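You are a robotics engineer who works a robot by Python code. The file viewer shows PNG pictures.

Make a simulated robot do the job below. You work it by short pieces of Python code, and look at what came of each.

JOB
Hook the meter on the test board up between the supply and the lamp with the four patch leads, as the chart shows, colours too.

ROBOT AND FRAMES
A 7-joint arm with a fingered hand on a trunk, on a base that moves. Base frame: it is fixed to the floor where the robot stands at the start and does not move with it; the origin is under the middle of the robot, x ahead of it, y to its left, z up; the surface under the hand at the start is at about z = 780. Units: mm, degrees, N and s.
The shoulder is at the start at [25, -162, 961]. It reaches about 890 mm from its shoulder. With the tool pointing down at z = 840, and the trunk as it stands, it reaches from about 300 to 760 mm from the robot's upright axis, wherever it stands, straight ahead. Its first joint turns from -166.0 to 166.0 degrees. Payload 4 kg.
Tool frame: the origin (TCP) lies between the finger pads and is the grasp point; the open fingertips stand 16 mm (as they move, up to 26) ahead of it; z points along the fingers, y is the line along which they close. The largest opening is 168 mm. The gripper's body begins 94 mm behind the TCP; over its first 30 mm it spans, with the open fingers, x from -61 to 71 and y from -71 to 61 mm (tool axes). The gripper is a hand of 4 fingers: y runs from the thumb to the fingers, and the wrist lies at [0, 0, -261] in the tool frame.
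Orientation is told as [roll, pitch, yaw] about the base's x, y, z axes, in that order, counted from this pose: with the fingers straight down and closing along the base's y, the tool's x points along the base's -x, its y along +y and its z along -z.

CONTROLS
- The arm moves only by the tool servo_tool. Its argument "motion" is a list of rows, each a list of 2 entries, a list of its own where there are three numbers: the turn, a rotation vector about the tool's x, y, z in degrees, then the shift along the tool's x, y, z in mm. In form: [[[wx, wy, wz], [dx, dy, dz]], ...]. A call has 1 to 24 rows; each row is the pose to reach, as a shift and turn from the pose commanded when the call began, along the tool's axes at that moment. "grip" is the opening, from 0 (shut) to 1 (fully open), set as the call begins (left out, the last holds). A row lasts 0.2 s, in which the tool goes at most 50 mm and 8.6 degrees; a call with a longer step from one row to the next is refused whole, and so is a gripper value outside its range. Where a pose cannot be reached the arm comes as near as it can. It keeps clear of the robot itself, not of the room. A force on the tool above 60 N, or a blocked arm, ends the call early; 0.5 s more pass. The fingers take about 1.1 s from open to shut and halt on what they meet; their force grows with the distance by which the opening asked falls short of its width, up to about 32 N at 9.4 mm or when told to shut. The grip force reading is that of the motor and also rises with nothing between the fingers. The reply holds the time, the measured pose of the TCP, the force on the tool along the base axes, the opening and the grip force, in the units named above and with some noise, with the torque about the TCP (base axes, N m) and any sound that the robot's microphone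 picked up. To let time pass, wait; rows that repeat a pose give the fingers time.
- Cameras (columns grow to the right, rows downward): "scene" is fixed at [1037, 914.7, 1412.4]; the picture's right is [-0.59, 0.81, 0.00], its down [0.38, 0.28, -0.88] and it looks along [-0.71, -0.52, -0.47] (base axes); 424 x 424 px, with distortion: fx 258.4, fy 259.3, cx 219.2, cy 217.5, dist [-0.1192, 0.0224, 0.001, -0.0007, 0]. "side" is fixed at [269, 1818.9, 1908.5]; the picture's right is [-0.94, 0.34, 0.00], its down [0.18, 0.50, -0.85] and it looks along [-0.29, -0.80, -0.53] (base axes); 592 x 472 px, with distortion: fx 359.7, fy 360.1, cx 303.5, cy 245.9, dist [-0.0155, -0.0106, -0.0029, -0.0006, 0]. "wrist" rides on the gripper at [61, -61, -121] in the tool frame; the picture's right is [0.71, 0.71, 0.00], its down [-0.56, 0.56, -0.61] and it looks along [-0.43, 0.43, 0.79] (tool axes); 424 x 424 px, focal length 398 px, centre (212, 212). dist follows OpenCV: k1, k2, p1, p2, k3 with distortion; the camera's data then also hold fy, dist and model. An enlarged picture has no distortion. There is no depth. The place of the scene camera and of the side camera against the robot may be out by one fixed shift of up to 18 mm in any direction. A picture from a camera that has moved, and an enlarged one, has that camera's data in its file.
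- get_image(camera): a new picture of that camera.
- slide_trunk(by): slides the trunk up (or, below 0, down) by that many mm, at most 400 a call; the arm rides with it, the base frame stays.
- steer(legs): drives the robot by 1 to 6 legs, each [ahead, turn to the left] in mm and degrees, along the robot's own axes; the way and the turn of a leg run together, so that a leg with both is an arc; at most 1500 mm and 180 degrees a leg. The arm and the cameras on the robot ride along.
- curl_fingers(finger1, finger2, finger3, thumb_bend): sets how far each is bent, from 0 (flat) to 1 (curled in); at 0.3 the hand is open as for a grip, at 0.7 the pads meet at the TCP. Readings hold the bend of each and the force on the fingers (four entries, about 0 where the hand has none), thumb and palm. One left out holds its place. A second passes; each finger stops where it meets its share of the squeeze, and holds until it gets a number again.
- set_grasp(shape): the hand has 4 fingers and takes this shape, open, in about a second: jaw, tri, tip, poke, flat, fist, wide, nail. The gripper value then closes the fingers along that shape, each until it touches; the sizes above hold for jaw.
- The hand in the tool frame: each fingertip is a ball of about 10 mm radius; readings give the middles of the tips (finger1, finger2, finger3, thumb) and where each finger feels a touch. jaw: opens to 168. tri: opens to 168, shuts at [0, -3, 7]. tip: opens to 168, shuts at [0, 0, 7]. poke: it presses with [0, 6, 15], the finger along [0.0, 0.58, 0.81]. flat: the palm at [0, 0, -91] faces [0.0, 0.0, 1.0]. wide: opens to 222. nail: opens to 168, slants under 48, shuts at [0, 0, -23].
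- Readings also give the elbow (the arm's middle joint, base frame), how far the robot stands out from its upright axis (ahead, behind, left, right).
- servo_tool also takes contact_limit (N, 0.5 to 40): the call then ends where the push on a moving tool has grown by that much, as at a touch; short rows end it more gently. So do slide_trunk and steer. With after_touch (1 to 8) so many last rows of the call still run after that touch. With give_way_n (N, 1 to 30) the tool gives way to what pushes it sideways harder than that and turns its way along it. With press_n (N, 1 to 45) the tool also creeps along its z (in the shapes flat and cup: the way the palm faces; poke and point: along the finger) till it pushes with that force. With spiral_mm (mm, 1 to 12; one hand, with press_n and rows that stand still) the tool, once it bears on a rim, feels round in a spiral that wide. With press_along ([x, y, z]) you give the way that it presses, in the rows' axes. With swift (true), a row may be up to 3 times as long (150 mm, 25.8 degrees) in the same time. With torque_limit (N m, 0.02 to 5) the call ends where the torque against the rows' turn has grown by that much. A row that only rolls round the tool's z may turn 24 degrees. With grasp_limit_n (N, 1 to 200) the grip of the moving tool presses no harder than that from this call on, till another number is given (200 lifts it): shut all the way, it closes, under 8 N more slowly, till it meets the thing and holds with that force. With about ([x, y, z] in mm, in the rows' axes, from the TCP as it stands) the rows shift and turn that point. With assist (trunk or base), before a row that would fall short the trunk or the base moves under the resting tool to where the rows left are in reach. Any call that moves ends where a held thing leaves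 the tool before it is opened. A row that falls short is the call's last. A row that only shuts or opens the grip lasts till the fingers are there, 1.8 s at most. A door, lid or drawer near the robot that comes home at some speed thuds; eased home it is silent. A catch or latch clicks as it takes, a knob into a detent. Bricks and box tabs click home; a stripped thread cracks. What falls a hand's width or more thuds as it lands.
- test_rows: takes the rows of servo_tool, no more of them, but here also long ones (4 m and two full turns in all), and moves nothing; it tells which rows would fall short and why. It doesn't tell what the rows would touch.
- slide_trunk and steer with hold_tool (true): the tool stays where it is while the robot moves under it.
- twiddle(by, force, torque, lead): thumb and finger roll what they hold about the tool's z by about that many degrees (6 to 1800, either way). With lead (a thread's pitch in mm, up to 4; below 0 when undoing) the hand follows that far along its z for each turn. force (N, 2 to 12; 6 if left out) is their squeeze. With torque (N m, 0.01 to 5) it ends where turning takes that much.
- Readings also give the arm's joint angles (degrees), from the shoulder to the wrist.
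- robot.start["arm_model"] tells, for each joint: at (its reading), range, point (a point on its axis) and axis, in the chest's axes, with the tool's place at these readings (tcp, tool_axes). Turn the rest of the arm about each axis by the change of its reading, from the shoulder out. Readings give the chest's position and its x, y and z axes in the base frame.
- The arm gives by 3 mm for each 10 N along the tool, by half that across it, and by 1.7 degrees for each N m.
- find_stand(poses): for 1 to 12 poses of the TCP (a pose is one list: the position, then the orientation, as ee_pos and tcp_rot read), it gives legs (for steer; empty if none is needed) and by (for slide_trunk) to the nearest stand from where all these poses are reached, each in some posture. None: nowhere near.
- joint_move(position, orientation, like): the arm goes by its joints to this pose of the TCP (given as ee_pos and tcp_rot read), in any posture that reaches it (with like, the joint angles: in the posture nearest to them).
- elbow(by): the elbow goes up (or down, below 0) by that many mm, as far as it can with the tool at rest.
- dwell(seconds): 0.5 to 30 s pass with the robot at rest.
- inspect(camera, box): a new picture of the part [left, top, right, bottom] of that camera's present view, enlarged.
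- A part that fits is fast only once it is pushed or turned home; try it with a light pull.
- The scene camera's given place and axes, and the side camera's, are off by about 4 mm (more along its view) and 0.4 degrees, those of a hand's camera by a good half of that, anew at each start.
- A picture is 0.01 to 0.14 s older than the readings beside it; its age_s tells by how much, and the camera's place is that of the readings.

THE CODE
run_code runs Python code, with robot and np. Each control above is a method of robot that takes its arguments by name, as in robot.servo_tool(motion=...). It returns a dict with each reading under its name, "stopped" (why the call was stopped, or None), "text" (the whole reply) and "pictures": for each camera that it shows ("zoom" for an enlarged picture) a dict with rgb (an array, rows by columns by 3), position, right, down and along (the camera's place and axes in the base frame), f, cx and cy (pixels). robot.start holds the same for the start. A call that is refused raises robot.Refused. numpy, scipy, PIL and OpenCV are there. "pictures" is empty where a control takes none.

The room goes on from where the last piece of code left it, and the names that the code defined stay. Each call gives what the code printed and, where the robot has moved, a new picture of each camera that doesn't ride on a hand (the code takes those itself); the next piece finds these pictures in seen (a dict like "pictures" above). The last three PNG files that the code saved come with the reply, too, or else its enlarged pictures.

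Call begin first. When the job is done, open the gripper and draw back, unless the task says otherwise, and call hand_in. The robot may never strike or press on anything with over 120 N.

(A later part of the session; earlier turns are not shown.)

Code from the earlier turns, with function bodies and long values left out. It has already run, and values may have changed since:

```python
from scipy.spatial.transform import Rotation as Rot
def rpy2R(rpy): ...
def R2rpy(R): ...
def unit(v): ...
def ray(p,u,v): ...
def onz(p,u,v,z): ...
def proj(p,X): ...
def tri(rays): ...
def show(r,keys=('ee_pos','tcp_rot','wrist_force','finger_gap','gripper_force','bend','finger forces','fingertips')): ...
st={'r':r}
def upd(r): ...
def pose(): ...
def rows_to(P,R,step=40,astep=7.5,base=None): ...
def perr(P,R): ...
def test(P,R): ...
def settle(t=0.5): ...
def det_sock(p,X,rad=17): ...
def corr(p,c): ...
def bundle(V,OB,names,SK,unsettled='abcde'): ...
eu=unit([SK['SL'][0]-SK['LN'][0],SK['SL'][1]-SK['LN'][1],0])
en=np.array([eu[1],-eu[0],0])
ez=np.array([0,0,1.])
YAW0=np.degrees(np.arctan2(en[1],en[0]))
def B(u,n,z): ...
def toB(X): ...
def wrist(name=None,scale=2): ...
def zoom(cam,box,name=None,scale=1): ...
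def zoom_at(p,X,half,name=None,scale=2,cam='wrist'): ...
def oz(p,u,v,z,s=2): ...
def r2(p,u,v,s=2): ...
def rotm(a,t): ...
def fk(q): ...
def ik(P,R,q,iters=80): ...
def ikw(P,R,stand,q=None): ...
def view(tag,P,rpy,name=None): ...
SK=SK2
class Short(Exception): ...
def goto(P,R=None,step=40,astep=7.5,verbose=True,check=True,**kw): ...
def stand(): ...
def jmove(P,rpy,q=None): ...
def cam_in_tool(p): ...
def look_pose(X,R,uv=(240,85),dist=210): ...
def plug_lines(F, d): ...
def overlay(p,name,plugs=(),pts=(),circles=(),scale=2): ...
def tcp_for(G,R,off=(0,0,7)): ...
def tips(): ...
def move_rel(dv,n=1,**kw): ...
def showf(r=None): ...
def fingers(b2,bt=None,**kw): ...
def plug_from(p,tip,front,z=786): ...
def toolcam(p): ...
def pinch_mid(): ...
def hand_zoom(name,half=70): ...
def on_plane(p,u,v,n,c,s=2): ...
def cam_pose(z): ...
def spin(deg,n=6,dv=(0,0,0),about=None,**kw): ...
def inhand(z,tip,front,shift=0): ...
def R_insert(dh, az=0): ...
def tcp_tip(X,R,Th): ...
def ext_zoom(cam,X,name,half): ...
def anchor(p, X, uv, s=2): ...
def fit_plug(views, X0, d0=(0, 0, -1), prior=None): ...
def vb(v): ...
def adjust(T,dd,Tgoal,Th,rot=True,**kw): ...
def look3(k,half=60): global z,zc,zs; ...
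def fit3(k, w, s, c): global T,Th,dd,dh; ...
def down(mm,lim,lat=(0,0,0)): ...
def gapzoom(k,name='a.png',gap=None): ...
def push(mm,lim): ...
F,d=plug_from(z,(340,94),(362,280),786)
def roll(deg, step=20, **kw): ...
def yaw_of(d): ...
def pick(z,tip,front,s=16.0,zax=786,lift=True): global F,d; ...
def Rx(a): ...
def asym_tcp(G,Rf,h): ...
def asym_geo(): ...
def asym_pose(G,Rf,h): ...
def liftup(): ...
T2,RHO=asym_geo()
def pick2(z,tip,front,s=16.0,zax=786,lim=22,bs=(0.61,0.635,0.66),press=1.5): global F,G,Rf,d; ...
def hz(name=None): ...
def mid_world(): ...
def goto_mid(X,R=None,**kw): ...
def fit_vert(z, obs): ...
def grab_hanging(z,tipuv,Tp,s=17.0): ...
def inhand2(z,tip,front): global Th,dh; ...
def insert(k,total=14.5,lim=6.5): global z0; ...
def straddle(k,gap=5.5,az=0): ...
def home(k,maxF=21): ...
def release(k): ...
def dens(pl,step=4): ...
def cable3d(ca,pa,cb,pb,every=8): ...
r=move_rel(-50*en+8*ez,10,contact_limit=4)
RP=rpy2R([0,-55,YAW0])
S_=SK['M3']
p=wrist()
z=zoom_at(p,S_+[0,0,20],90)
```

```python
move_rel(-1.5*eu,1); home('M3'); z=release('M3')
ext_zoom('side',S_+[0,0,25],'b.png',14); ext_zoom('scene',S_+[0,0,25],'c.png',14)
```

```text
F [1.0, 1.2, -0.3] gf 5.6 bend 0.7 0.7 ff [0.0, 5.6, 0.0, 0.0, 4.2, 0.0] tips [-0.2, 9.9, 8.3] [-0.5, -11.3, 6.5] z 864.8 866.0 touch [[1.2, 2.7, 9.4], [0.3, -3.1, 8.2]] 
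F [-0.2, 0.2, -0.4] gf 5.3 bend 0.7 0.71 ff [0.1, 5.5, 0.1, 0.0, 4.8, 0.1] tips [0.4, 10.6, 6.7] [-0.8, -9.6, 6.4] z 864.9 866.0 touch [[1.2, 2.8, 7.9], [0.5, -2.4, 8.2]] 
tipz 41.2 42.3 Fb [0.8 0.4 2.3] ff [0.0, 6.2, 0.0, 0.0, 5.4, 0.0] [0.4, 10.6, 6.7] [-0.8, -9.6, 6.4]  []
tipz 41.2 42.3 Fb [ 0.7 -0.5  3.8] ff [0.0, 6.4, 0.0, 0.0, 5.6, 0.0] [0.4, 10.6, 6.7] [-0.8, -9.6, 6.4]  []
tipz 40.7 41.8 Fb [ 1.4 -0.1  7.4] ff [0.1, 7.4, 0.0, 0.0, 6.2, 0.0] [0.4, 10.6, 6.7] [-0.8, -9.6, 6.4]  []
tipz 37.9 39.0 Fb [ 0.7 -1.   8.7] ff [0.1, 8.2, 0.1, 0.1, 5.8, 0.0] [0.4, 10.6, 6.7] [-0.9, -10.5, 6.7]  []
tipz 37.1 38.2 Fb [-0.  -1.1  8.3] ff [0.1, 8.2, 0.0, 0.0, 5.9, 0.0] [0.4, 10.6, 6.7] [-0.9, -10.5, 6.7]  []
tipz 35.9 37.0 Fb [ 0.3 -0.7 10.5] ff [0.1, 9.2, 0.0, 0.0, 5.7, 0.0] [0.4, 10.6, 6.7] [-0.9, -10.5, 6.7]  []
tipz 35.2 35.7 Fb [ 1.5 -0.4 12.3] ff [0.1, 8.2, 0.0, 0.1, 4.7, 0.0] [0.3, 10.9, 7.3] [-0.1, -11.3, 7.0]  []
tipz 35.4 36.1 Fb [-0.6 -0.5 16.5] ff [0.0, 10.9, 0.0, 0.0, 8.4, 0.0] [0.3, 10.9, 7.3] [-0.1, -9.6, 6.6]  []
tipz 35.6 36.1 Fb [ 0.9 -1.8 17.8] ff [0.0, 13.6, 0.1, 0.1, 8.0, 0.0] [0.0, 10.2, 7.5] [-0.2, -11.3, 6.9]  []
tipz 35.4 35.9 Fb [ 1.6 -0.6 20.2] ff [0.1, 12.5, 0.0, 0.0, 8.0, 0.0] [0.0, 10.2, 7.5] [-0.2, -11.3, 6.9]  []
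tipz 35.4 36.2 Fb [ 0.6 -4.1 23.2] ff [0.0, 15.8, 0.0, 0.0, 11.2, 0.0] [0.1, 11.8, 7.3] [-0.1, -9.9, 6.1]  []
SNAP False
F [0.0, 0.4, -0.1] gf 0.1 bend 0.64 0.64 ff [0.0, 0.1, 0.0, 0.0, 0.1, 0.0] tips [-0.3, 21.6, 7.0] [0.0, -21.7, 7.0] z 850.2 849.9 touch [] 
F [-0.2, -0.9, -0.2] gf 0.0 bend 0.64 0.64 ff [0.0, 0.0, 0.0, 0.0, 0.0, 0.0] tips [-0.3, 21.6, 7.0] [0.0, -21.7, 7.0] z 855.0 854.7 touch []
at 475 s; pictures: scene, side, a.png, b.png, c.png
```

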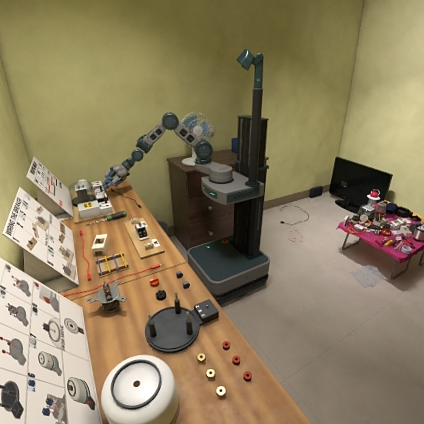

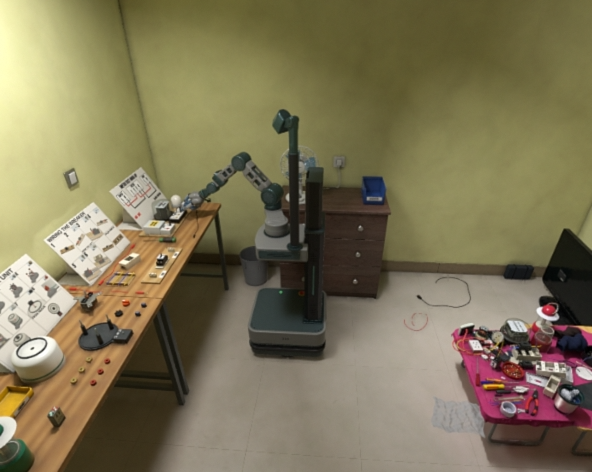

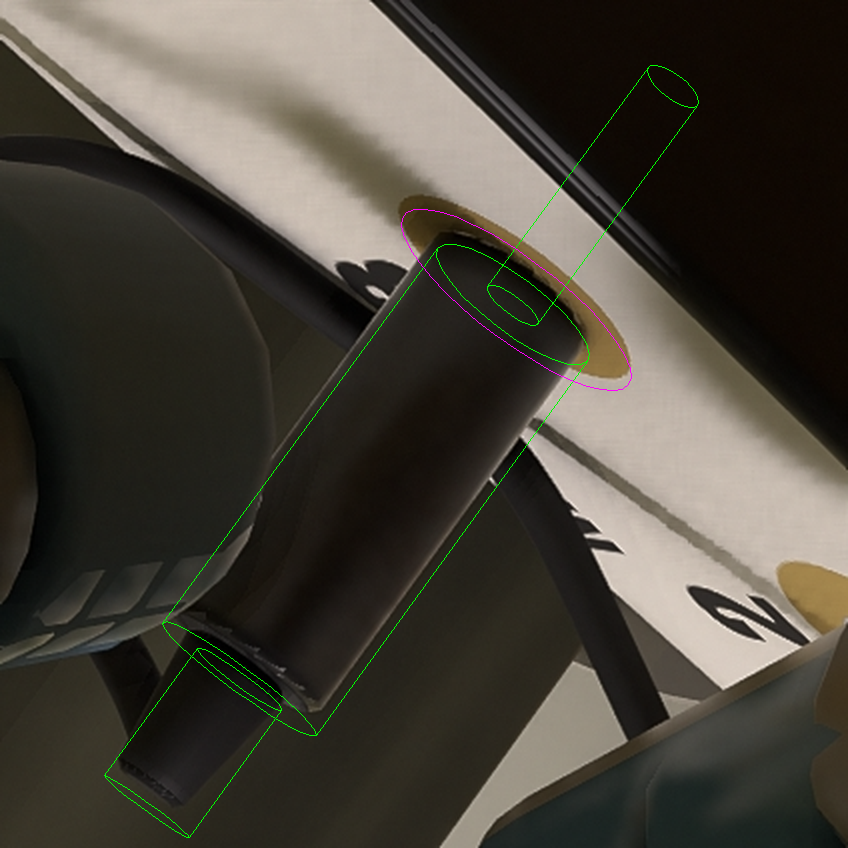

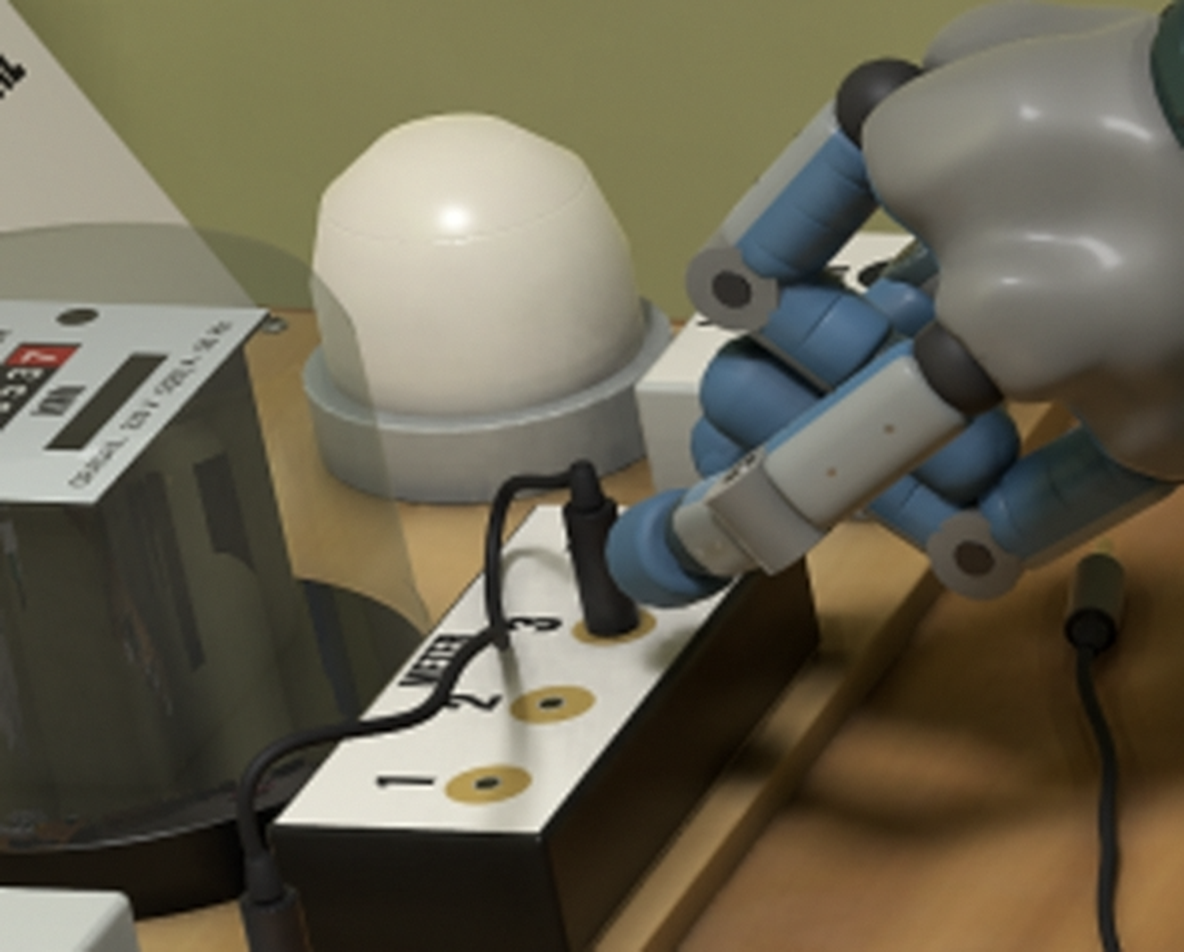

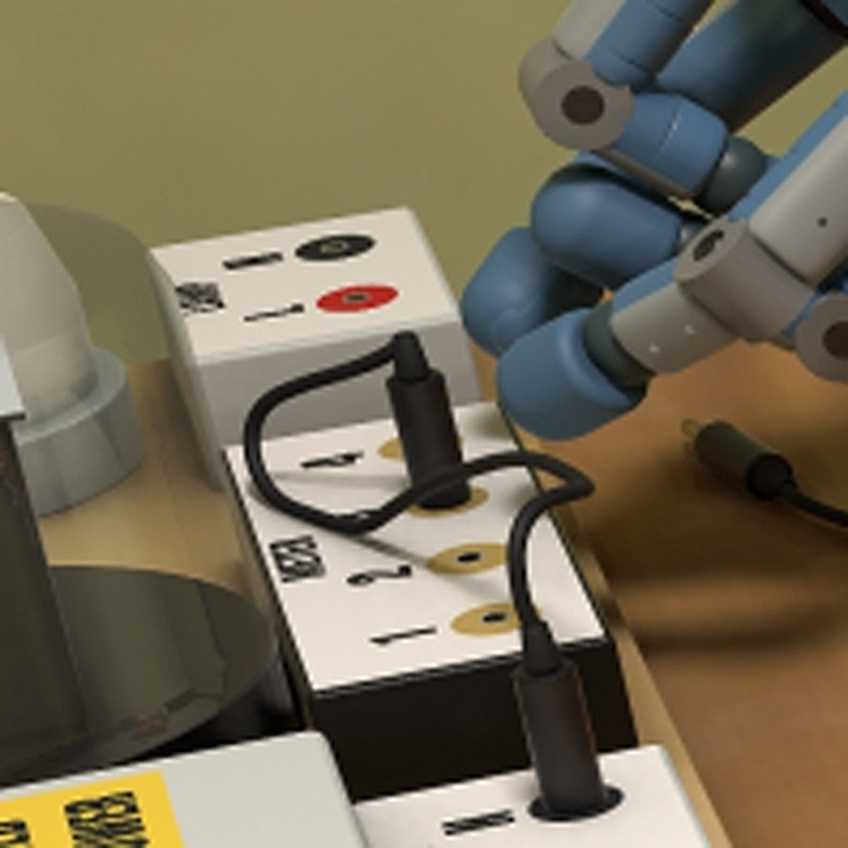

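```python
move_rel(-60*en+90*ez,5); settle()
zs=ext_zoom('side',B(-20,-110,790),'b.png',34); zc=ext_zoom('scene',B(-20,-110,790),'c.png',36)
print(st['r']['joint angles'])
```

```text
[81.2, -61.8, 20.0, 109.7, -15.6, -3.2, -102.0]
at 477 s; pictures: scene, side, b.png, c.png
```

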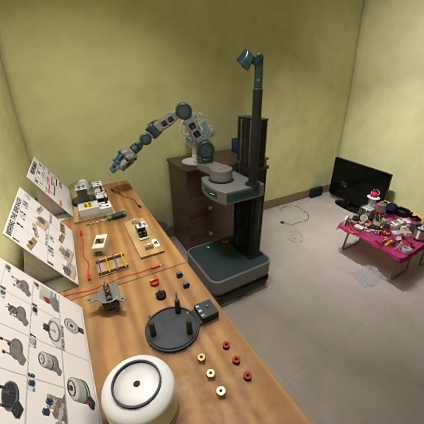

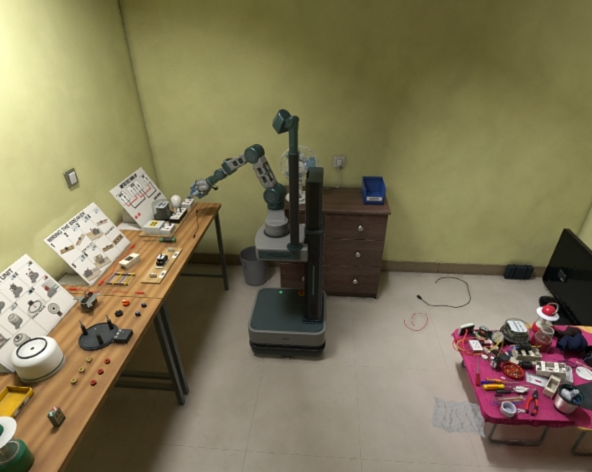

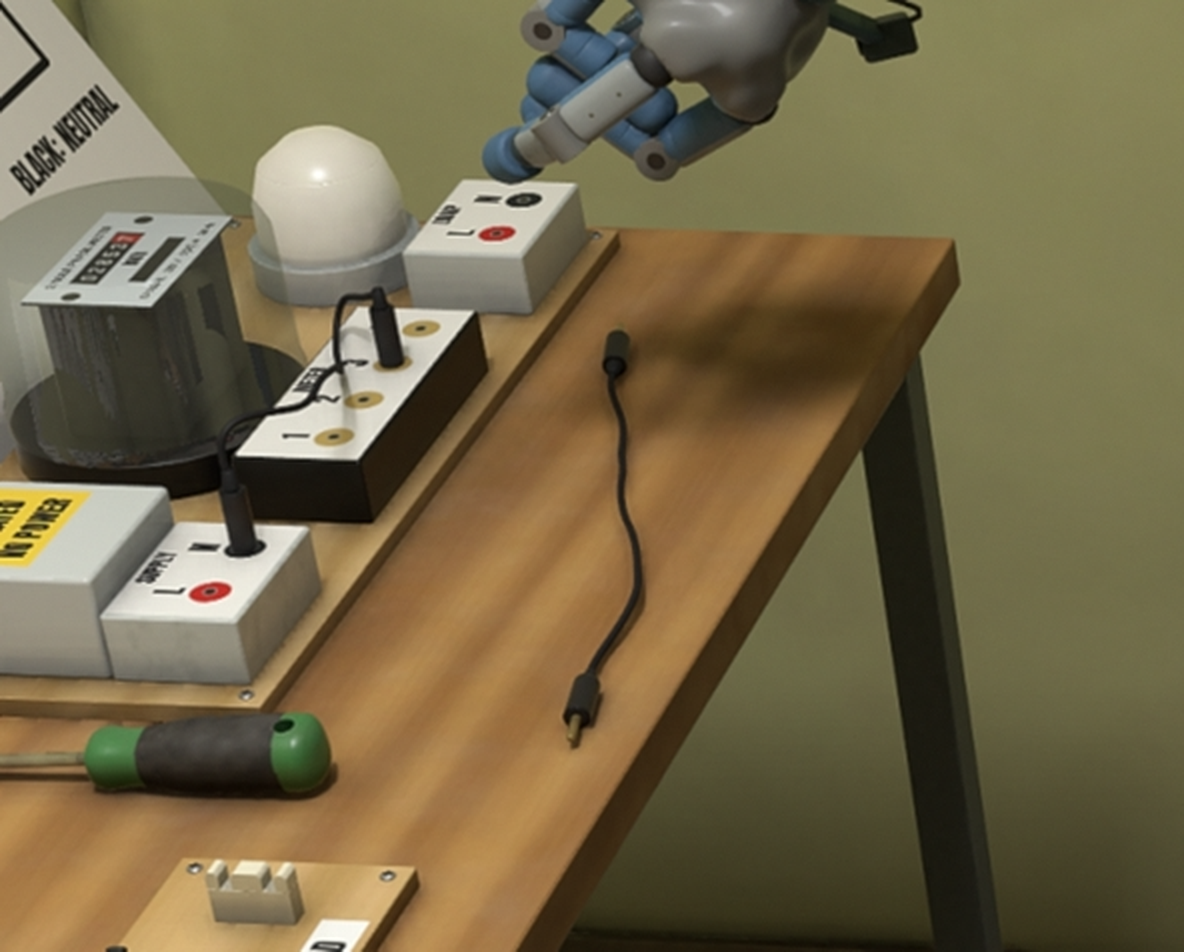

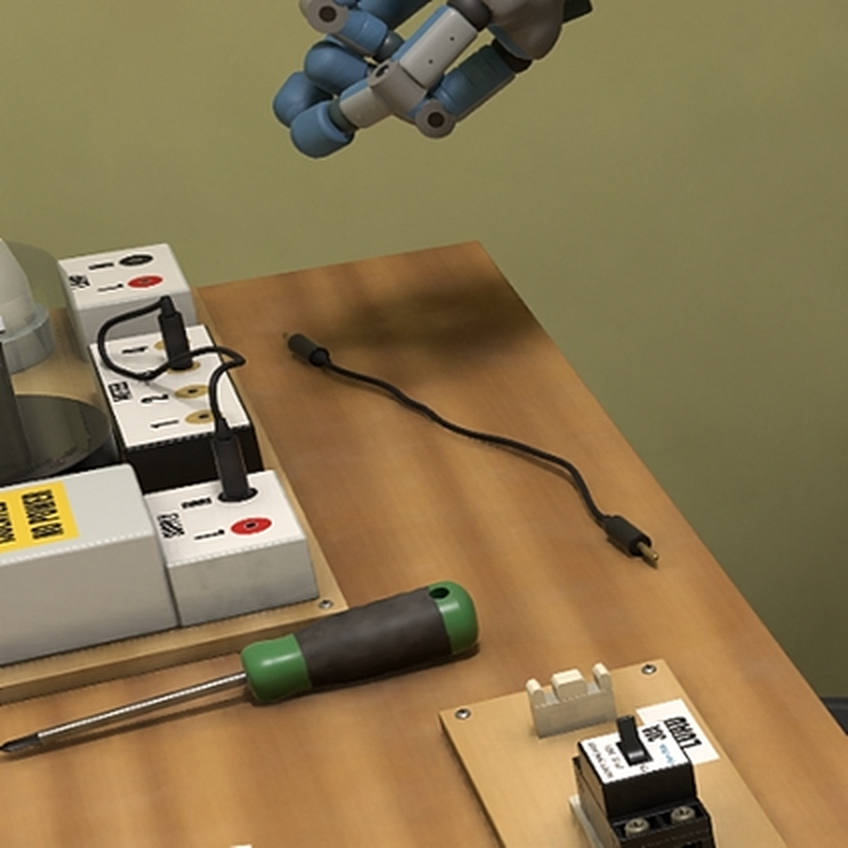

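```python
a_s=anchor(zs,SK['M2'],(363,400)); a_c=anchor(zc,SK['M2'],(192,392))
for nm,ps,pc in (('b3c',(616,352),(308,350)),('b3t',(621,323),(284,333)),('b2c',(582,698),(627,535)),('b2t',(573,742),(657,559))):
    print(nm,toB(oz(a_s,*ps,786)),toB(oz(a_c,*pc,786)))
def Ry(a): return Rot.from_euler('y',a,degrees=True).as_matrix()
print(T2,RHO)
G=oz(a_c,308,350,786); d=unit(oz(a_c,284,333,786)-G); print(vb(d))
Rf=rpy2R([0,0,yaw_of(d)])
def asym_pose2(G,Rf,h,th=0,sg=1):
    R=Rf@Ry(th)@Rx(sg*RHO); Tt=T2*np.array([1,sg,1])
    return np.array([G[0],G[1],780+h])+sg*16.5*Rf[:,1]-R@Tt,R
for th in (0,18):
    P,R=asym_pose2(G,Rf,35,th)
    print(R2rpy(R),ikw(P,R,stand()))
    print(robot.test_rows(motion=rows_to(P,R))['text'][:400])
```

```text
b3c [-168.8  -72.6  786. ] [-171.4  -73.3  786. ]
b3t [-200.6  -64.8  786. ] [-206.2  -66.   786. ]
b2c [ 162.8 -165.6  786. ] [ 167.4 -166.2  786. ]
b2t [ 199.8 -173.9  786. ] [ 202.1 -171.7  786. ]
[ 0.  -3.3 -2.7] 23.11591456964632
[-1.   0.2  0. ]
[-23.1   0.   78.1] (array([  86.9,  -56. ,   86. ,    2. ,  -48.4,   69.4, -172. ]), np.float64(17.561870776038695), np.float64(0.0))
every row is in reach
fingertips at the last pose, as now bent (base frame): [[179.0, -524.0, 833.0], [168.0, -538.0, 796.0], [159.0, -559.0, 861.0], [207.0, -546.0, 813.0]]
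[-23.1  18.   78.1] (array([  89. ,  -72.1,   51.2,   69.1,    4.3,   30.8, -172. ]), np.float64(150.58991919011814), np.float64(62.93609184695579))
would fall short: row 13, 14, 15, 16 (row 13: joint 4, 7 at its end (1 is at the shoulder); short by 12.0 mm and 8.0 degrees; another posture of the arm reaches the last pose; with assist the robot looks for a place from which the rows are in reach)
fingertips at the last pose, as now bent (base frame): [[180.0, -519.0, 827.0], [167.0, -543.0, 797.0], [162.0, -544.0, 866.0], [207.0, -546.0, 813.0]
at 477 s; pictures: scene, side
```

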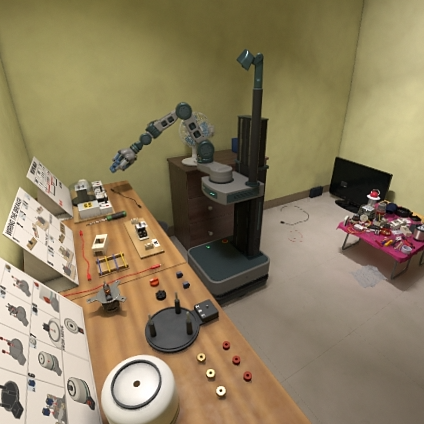

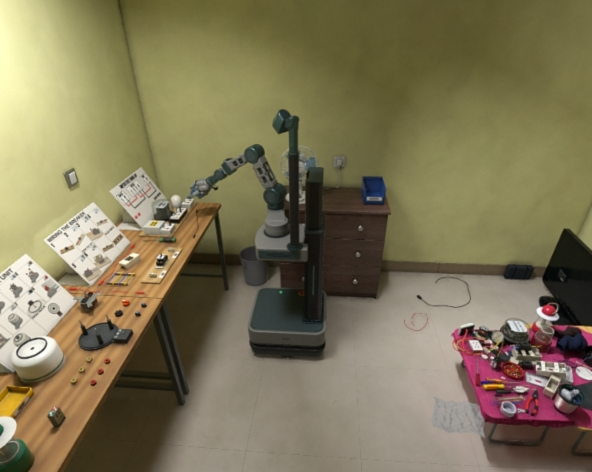

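```python
G=B(165,-166,786); d=unit(35*eu-6.5*en); Rf=rpy2R([0,0,yaw_of(d)])
fingers(0.575,0.77)
f=np.array(st['r']['fingertips']); print(f)
P,R=asym_pose2(G,Rf,45,18,-1); print(R2rpy(R),ikw(P,R,stand()))
goto(P+[0,0,90],R); goto(P,R,15); settle()
p=wrist('a.png'); z=zoom_at(p,G+12*d,70,'b.png'); ext_zoom('scene',G+[0,0,20],'c.png',22)
```

```text
F [0.5, 0.1, 0.5] gf 0.1 bend 0.57 0.77 ff [0.0, 0.1, 0.1, 0.0, 0.1, 0.0] tips [-0.2, 36.2, 6.1] [-0.3, 0.8, -0.4] z 946.1 949.9 touch [] 
[[-15.9   0.2 -24.4]
 [ -0.2  36.2   6.1]
 [ 22.8   0.3 -55. ]
 [ -0.3   0.8  -0.4]]
[  23.1   18.  -103.2] (array([ 66.6, -67.9,  23.2, 117.2, -20.9,  17. ,   5.1]), np.float64(4.0060547369428047e-13), np.float64(29.808555414980717))
goto [ 235.6 -194.7  911.4] err [-0.9 -0.5  2.2] 0.2 F [0.7, 1.0, -0.2] q [65.6, -66.5, 12.6, 112.5, -23.4, 31.4, 11.1] 
goto [ 235.6 -194.7  821.4] err [ 0.9  0.  -2.3] 0.4 F [-0.1, -0.2, 0.9] q [65.2, -66.2, 23.6, 117.7, -21.1, 16.5, 4.7]
at 483 s; pictures: scene, side, a.png, b.png, c.png
```

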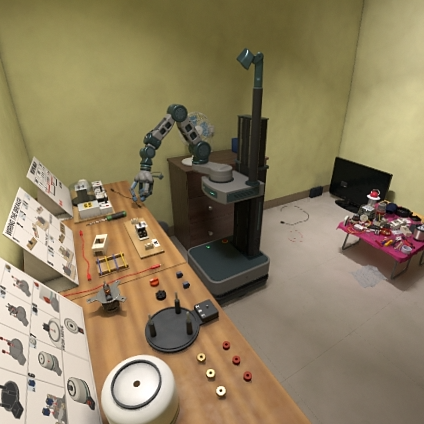

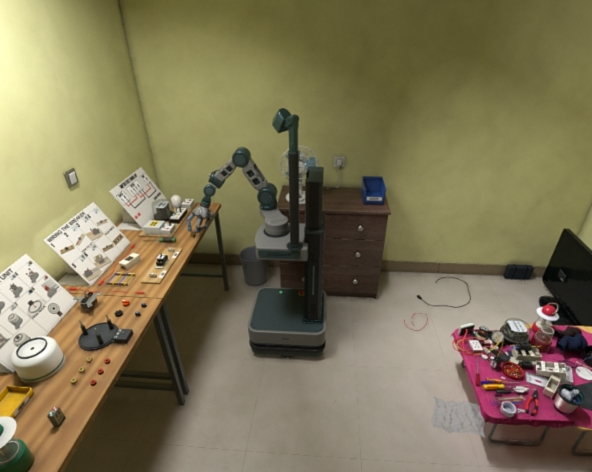

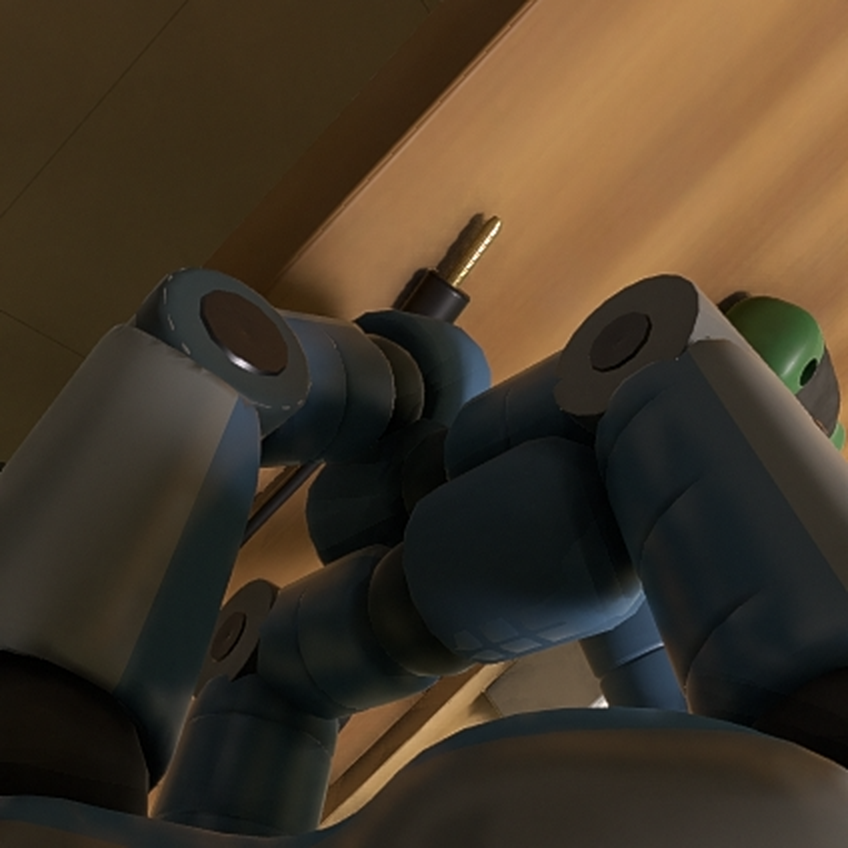

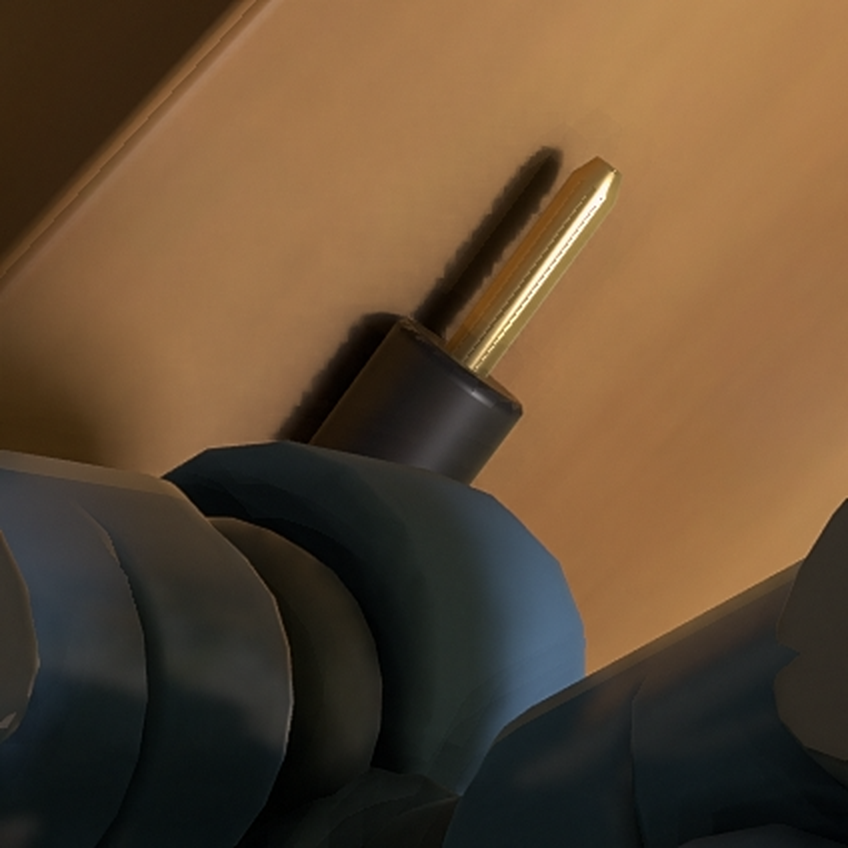

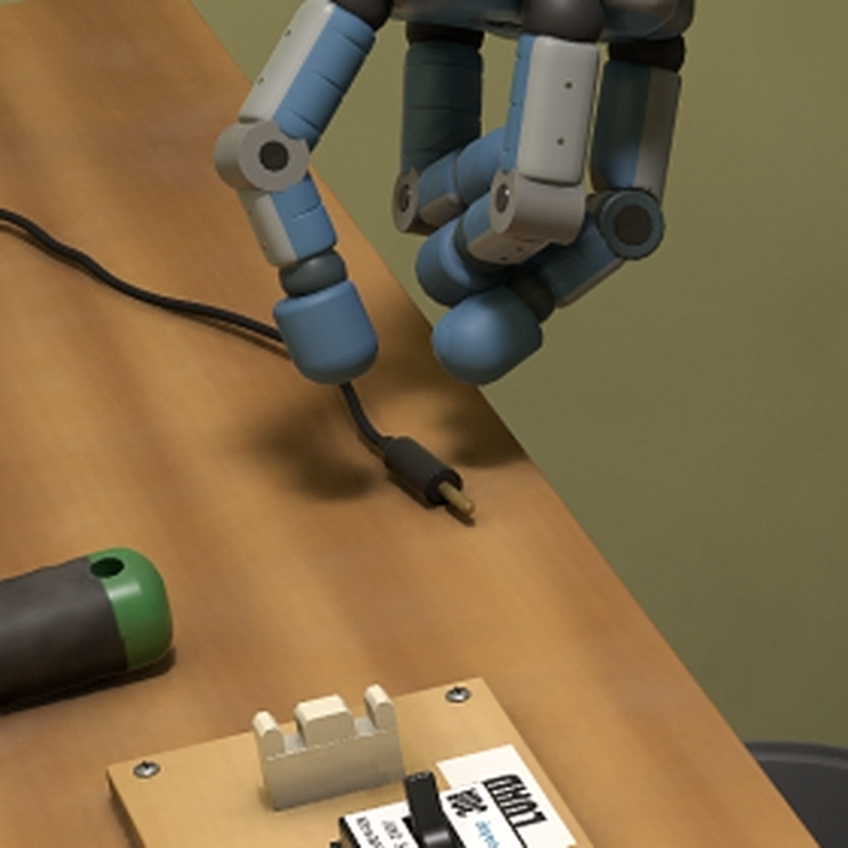

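```python
def pick3(z,tip,front,s=17.0,th=18,sg=-1,zax=786,lim=22,bs=(0.61,0.635,0.66),press=1.5):
    global F,d,Rf,G,T2,RHO
    F,d=plug_from(z,tip,front,zax)
    Pz,Rz=cam_pose(z)
    f=np.array(st['r']['fingertips']); T2=(f[1] if sg>0 else f[3]*[1,-1,1]).copy(); T2[0]=0
    RHO=np.degrees(np.arcsin((7-T2[2]+0.9)/27)); print('T2',T2,'rho %.1f'%RHO)
    Rf=rpy2R([0,0,yaw_of(d)]); G=F-s*d
    P,R=asym_pose2(G,Rf,22,th,sg)
    upd(robot.servo_tool(motion=rows_to(P,R,10,4,base=(Pz,Rz)),grasp_limit_n=lim,contact_limit=3)); showf()
    r=move_rel([0,0,-17],17,contact_limit=1.5); showf()
    r=move_rel(-2*sg*Rf[:,1]+np.array([0,0,-press]),1); showf()
    for b in bs:
        r=upd(robot.curl_fingers(thumb_bend=b) if sg>0 else robot.curl_fingers(finger2=b)); showf()
upd(robot.curl_fingers(thumb_bend=0.785)); showf()
pick3(z,(609,164),(461,365))
ext_zoom('scene',G+[0,0,10],'a.png',12)
liftup()
z=hz('b.png'); ext_zoom('side',G+[0,0,20],'c.png',12)
```

```text
F [0.2, 0.3, -0.6] gf 0.0 bend 0.57 0.78 ff [0.0, 0.1, 0.0, 0.0, 0.0, 0.0] tips [-0.1, 36.8, 6.2] [-0.4, 2.3, -0.9] z 832.2 825.6 touch [] 
front [ 256.6 -182.8  786. ] len 18.4 dir 76.2
T2 [ 0.  -2.3 -0.9] rho 19.0
F [-0.4, -0.1, 0.6] gf 0.1 bend 0.57 0.78 ff [0.0, 0.1, 0.1, 0.1, 0.1, 0.0] tips [-0.1, 36.8, 6.2] [-0.4, 2.3, -0.9] z 808.4 803.8 touch [] 
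F [0.5, 0.4, 0.7] gf 0.4 bend 0.57 0.78 ff [0.0, 0.0, 0.0, 0.0, 0.2, 0.1] tips [-0.1, 36.8, 6.2] [-0.4, 3.5, -0.9] z 795.9 791.8 touch [] stopped in row 14: the force on the tool changed b
F [-1.3, 0.8, 5.1] gf 2.1 bend 0.57 0.77 ff [0.0, 0.0, 0.1, 0.1, 3.8, 0.1] tips [-0.1, 36.8, 6.2] [-0.4, 3.5, -0.9] z 795.4 791.2 touch [[-5.9, 5.3, 10.3]] 
F [-0.8, -0.4, 6.8] gf 4.7 bend 0.61 0.74 ff [0.1, 2.3, 0.1, 0.0, 7.0, 0.0] tips [-0.1, 28.3, 7.8] [-0.1, 3.5, -0.1] z 792.1 791.4 touch [[-0.6, 19.9, 8.8], [-3.3, 5.4, 9.2]] 
F [1.8, -1.8, 3.9] gf 5.6 bend 0.62 0.8 ff [0.1, 7.3, 0.1, 0.0, 3.3, 0.0] tips [0.0, 24.1, 8.0] [0.0, 0.8, -0.8] z 789.9 790.4 touch [[-1.9, 18.4, 9.1], [-0.9, 6.8, 4.2]] 
F [2.7, -1.2, 9.2] gf 5.6 bend 0.62 0.8 ff [0.0, 8.7, 0.0, 0.1, 2.0, 0.1] tips [0.1, 23.9, 9.0] [0.0, 0.8, -0.8] z 791.2 792.5 touch [[-2.1, 19.9, 13.2], [-0.8, 5.4, 4.9]] 
F [1.2, -1.0, 4.4] gf 4.4 bend 0.63 0.8 ff [0.1, 5.1, 0.1, 0.1, 2.9, 0.0] tips [0.1, 23.9, 9.0] [0.0, 0.8, -0.8] z 792.3 793.7 touch [[-0.7, 16.1, 9.7], [-1.8, 4.7, 5.8]] 
F [1.1, 0.7, 2.0] gf 4.9 bend 0.64 0.8 ff [0.0, 5.7, 0.1, 0.0, 4.4, 0.0] tips [0.1, 21.6, 9.1] [0.0, 0.8, -0.8] z 793.1 795.4 touch [[-1.5, 14.2, 9.5], [0.8, 3.3, 7.4]] 
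F [-1.1, 0.2, 4.0] gf 5.2 bend 0.65 0.79 ff [0.1, 4.7, 0.0, 0.1, 5.3, 0.0] tips [0.2, 18.5, 7.3] [-0.1, 0.3, 0.4] z 794.5 794.9 touch [[-1.4, 13.0, 11.0], [-1.9, 1.9, 9.3]] 
F [-0.4, -0.4, 0.4] gf 0.0 bend 0.66 0.8 ff [0.0, 0.0, 0.1, 0.0, 0.0, 0.0] tips [-0.4, 18.5, 6.4] [-0.6, 1.5, -0.9] z 801.1 802.3 touch [] stopped in row 4: the held thing left the tool; th
at 496 s; pictures: scene, side, a.png, b.png, c.png
```

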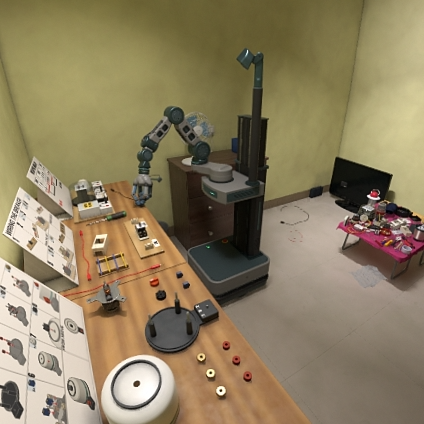

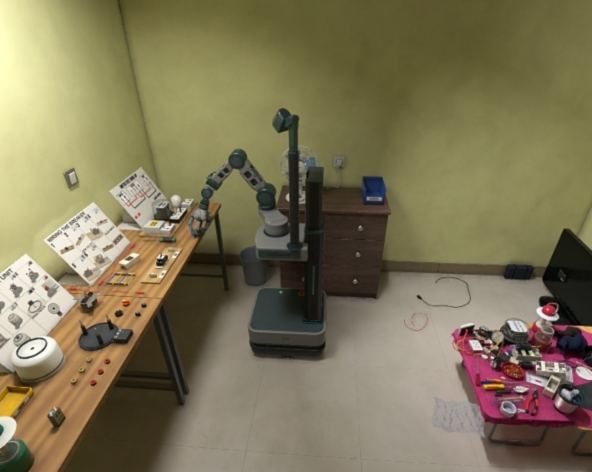

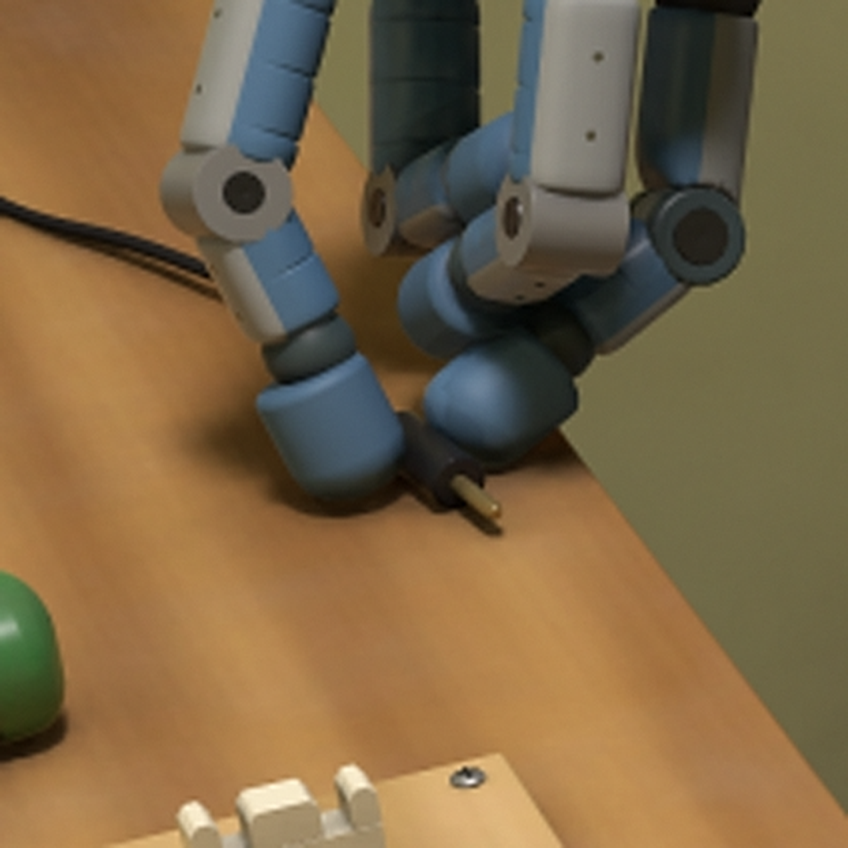

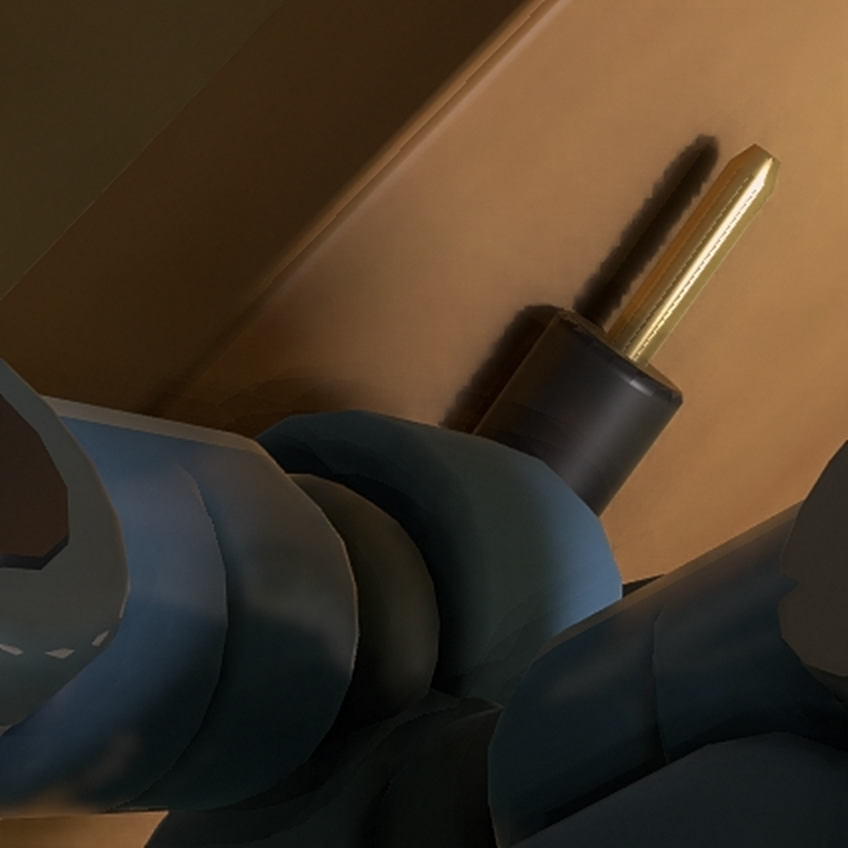

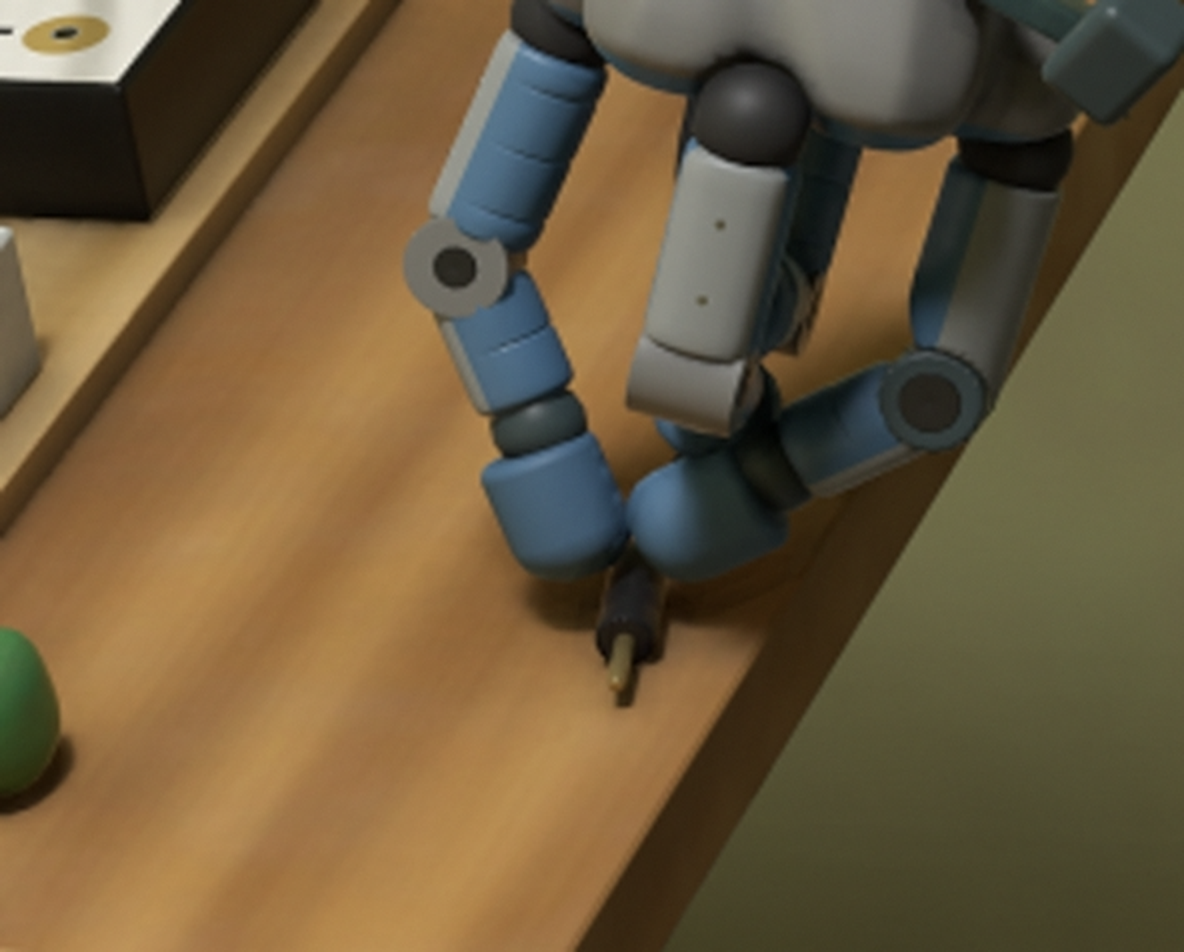

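```python
move_rel([0,0,30],3)
upd(robot.curl_fingers(finger2=0.53))
for b in (0.81,0.825,0.84):
    r=upd(robot.curl_fingers(thumb_bend=b)); showf(); print(r['fingertips'][0])
ext_zoom('side',G+[0,0,50],'c.png',12); p=wrist('a.png')
```

```text
F [-0.7, 0.7, 0.6] gf 0.0 bend 0.53 0.8 ff [0.1, 0.1, 0.0, 0.0, 0.0, 0.0] tips [0.2, 45.1, 5.8] [0.2, 4.4, -2.2] z 841.4 835.8 touch [] 
[-15.6, 0.3, -24.8]
F [-0.7, -0.4, -1.3] gf 0.2 bend 0.53 0.79 ff [0.0, 0.1, 0.1, 0.0, 0.0, 0.0] tips [0.2, 45.1, 5.8] [0.4, 5.2, -1.7] z 841.4 835.7 touch [] 
[-15.6, 0.3, -24.8]
F [0.7, -0.2, -0.8] gf 0.0 bend 0.53 0.8 ff [0.0, 0.1, 0.0, 0.1, 0.0, 0.0] tips [0.2, 45.1, 5.8] [-0.2, 4.2, -3.1] z 841.4 836.4 touch [] 
[-15.6, 0.3, -24.8]
at 501 s; pictures: scene, side, c.png, a.png
```

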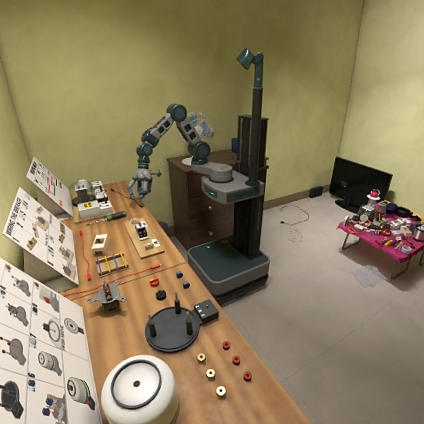

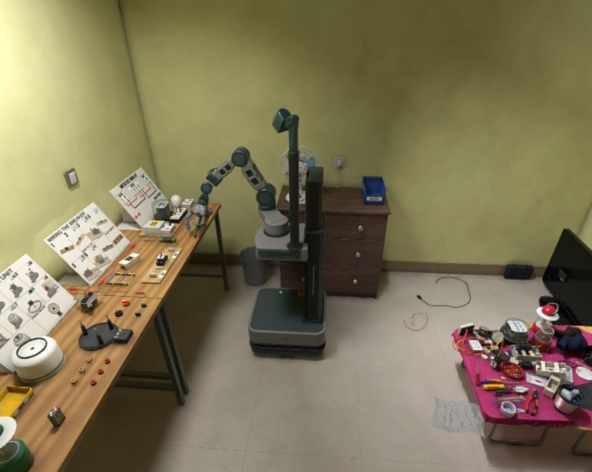

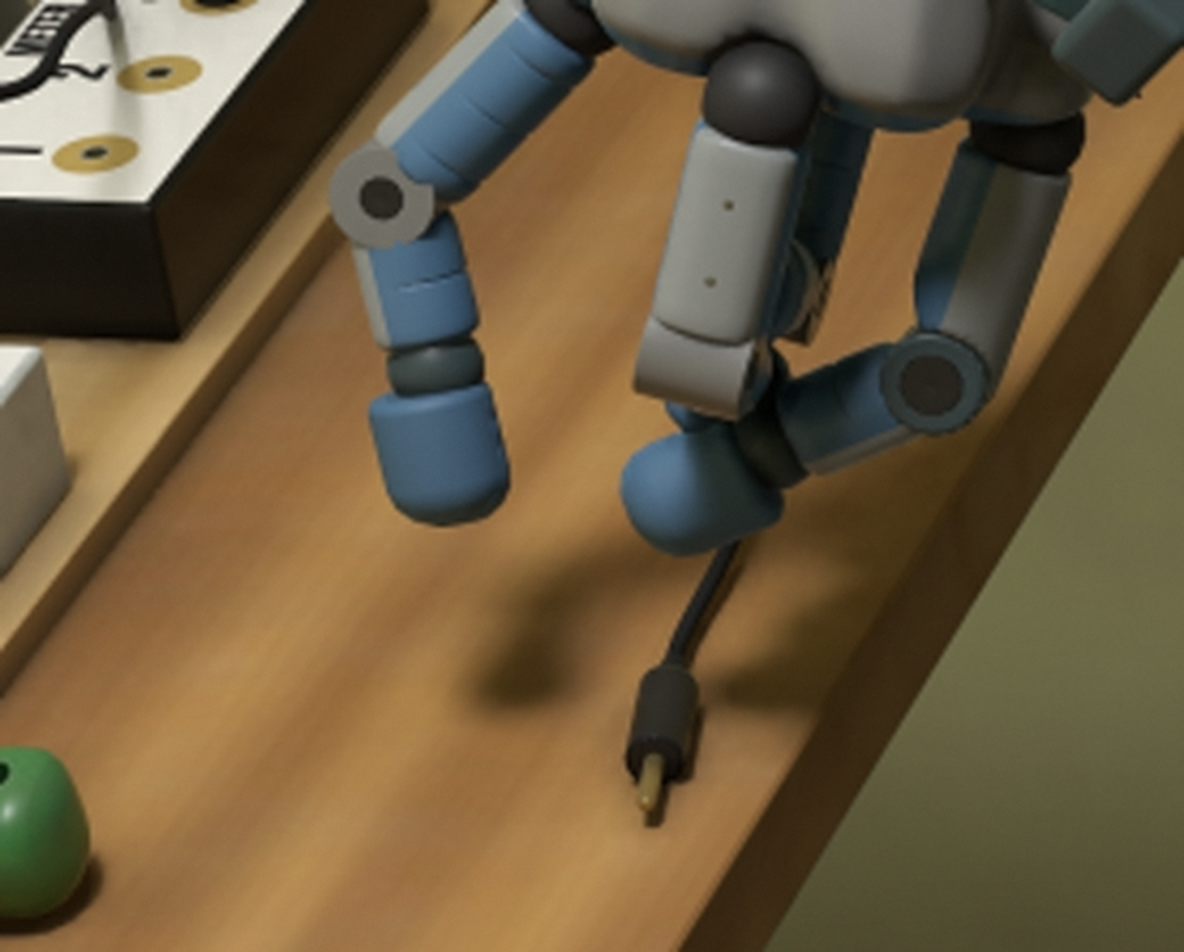

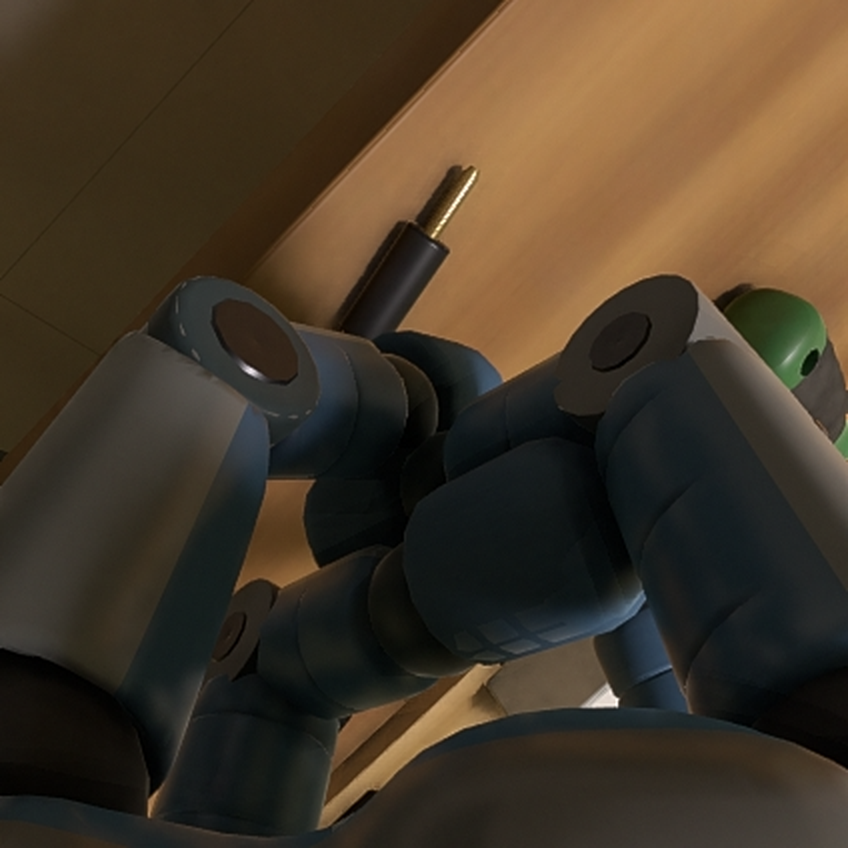

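```python
move_rel([0,0,90],3)
fingers(0.53,0.55)
r=upd(robot.curl_fingers(finger1=0.15)); print(r['fingertips'],r['bend'])
r=upd(robot.curl_fingers(finger1=0.0)); print(r['fingertips'],r['bend'])
for b in (0.76,0.80,0.82,0.84):
    r=upd(robot.curl_fingers(thumb_bend=b)); print(r['fingertips'][3],r['bend'])
ext_zoom('side',G+[0,0,160],'c.png',22); p=wrist('a.png'); ext_zoom('scene',G+[0,0,160],'b.png',30)
```

```text
F [0.7, 0.9, 0.1] gf 0.1 bend 0.53 0.58 ff [0.0, 0.0, 0.1, 0.0, 0.0, 0.0] tips [0.2, 45.1, 5.8] [-0.5, -33.8, 5.9] z 931.4 906.5 touch [] 
[[17.4, -0.6, 3.1], [0.2, 45.1, 5.8], [23.7, -0.4, -53.0], [0.1, -40.8, 6.7]] [0.68, 0.53, 1.0, 0.55]
[[64.3, 0.8, 10.5], [0.2, 45.1, 5.8], [23.7, -0.4, -53.0], [0.1, -40.8, 6.7]] [0.43, 0.53, 1.0, 0.55]
[-0.3, -0.8, 0.7] [0.15, 0.53, 1.0, 0.77]
[0.3, 5.2, -2.3] [0.02, 0.53, 1.0, 0.8]
[0.1, 7.8, -6.1] [0.0, 0.53, 1.0, 0.83]
[0.2, 10.4, -7.8] [0.0, 0.53, 1.0, 0.84]
at 510 s; pictures: scene, side, c.png, a.png, b.png
```

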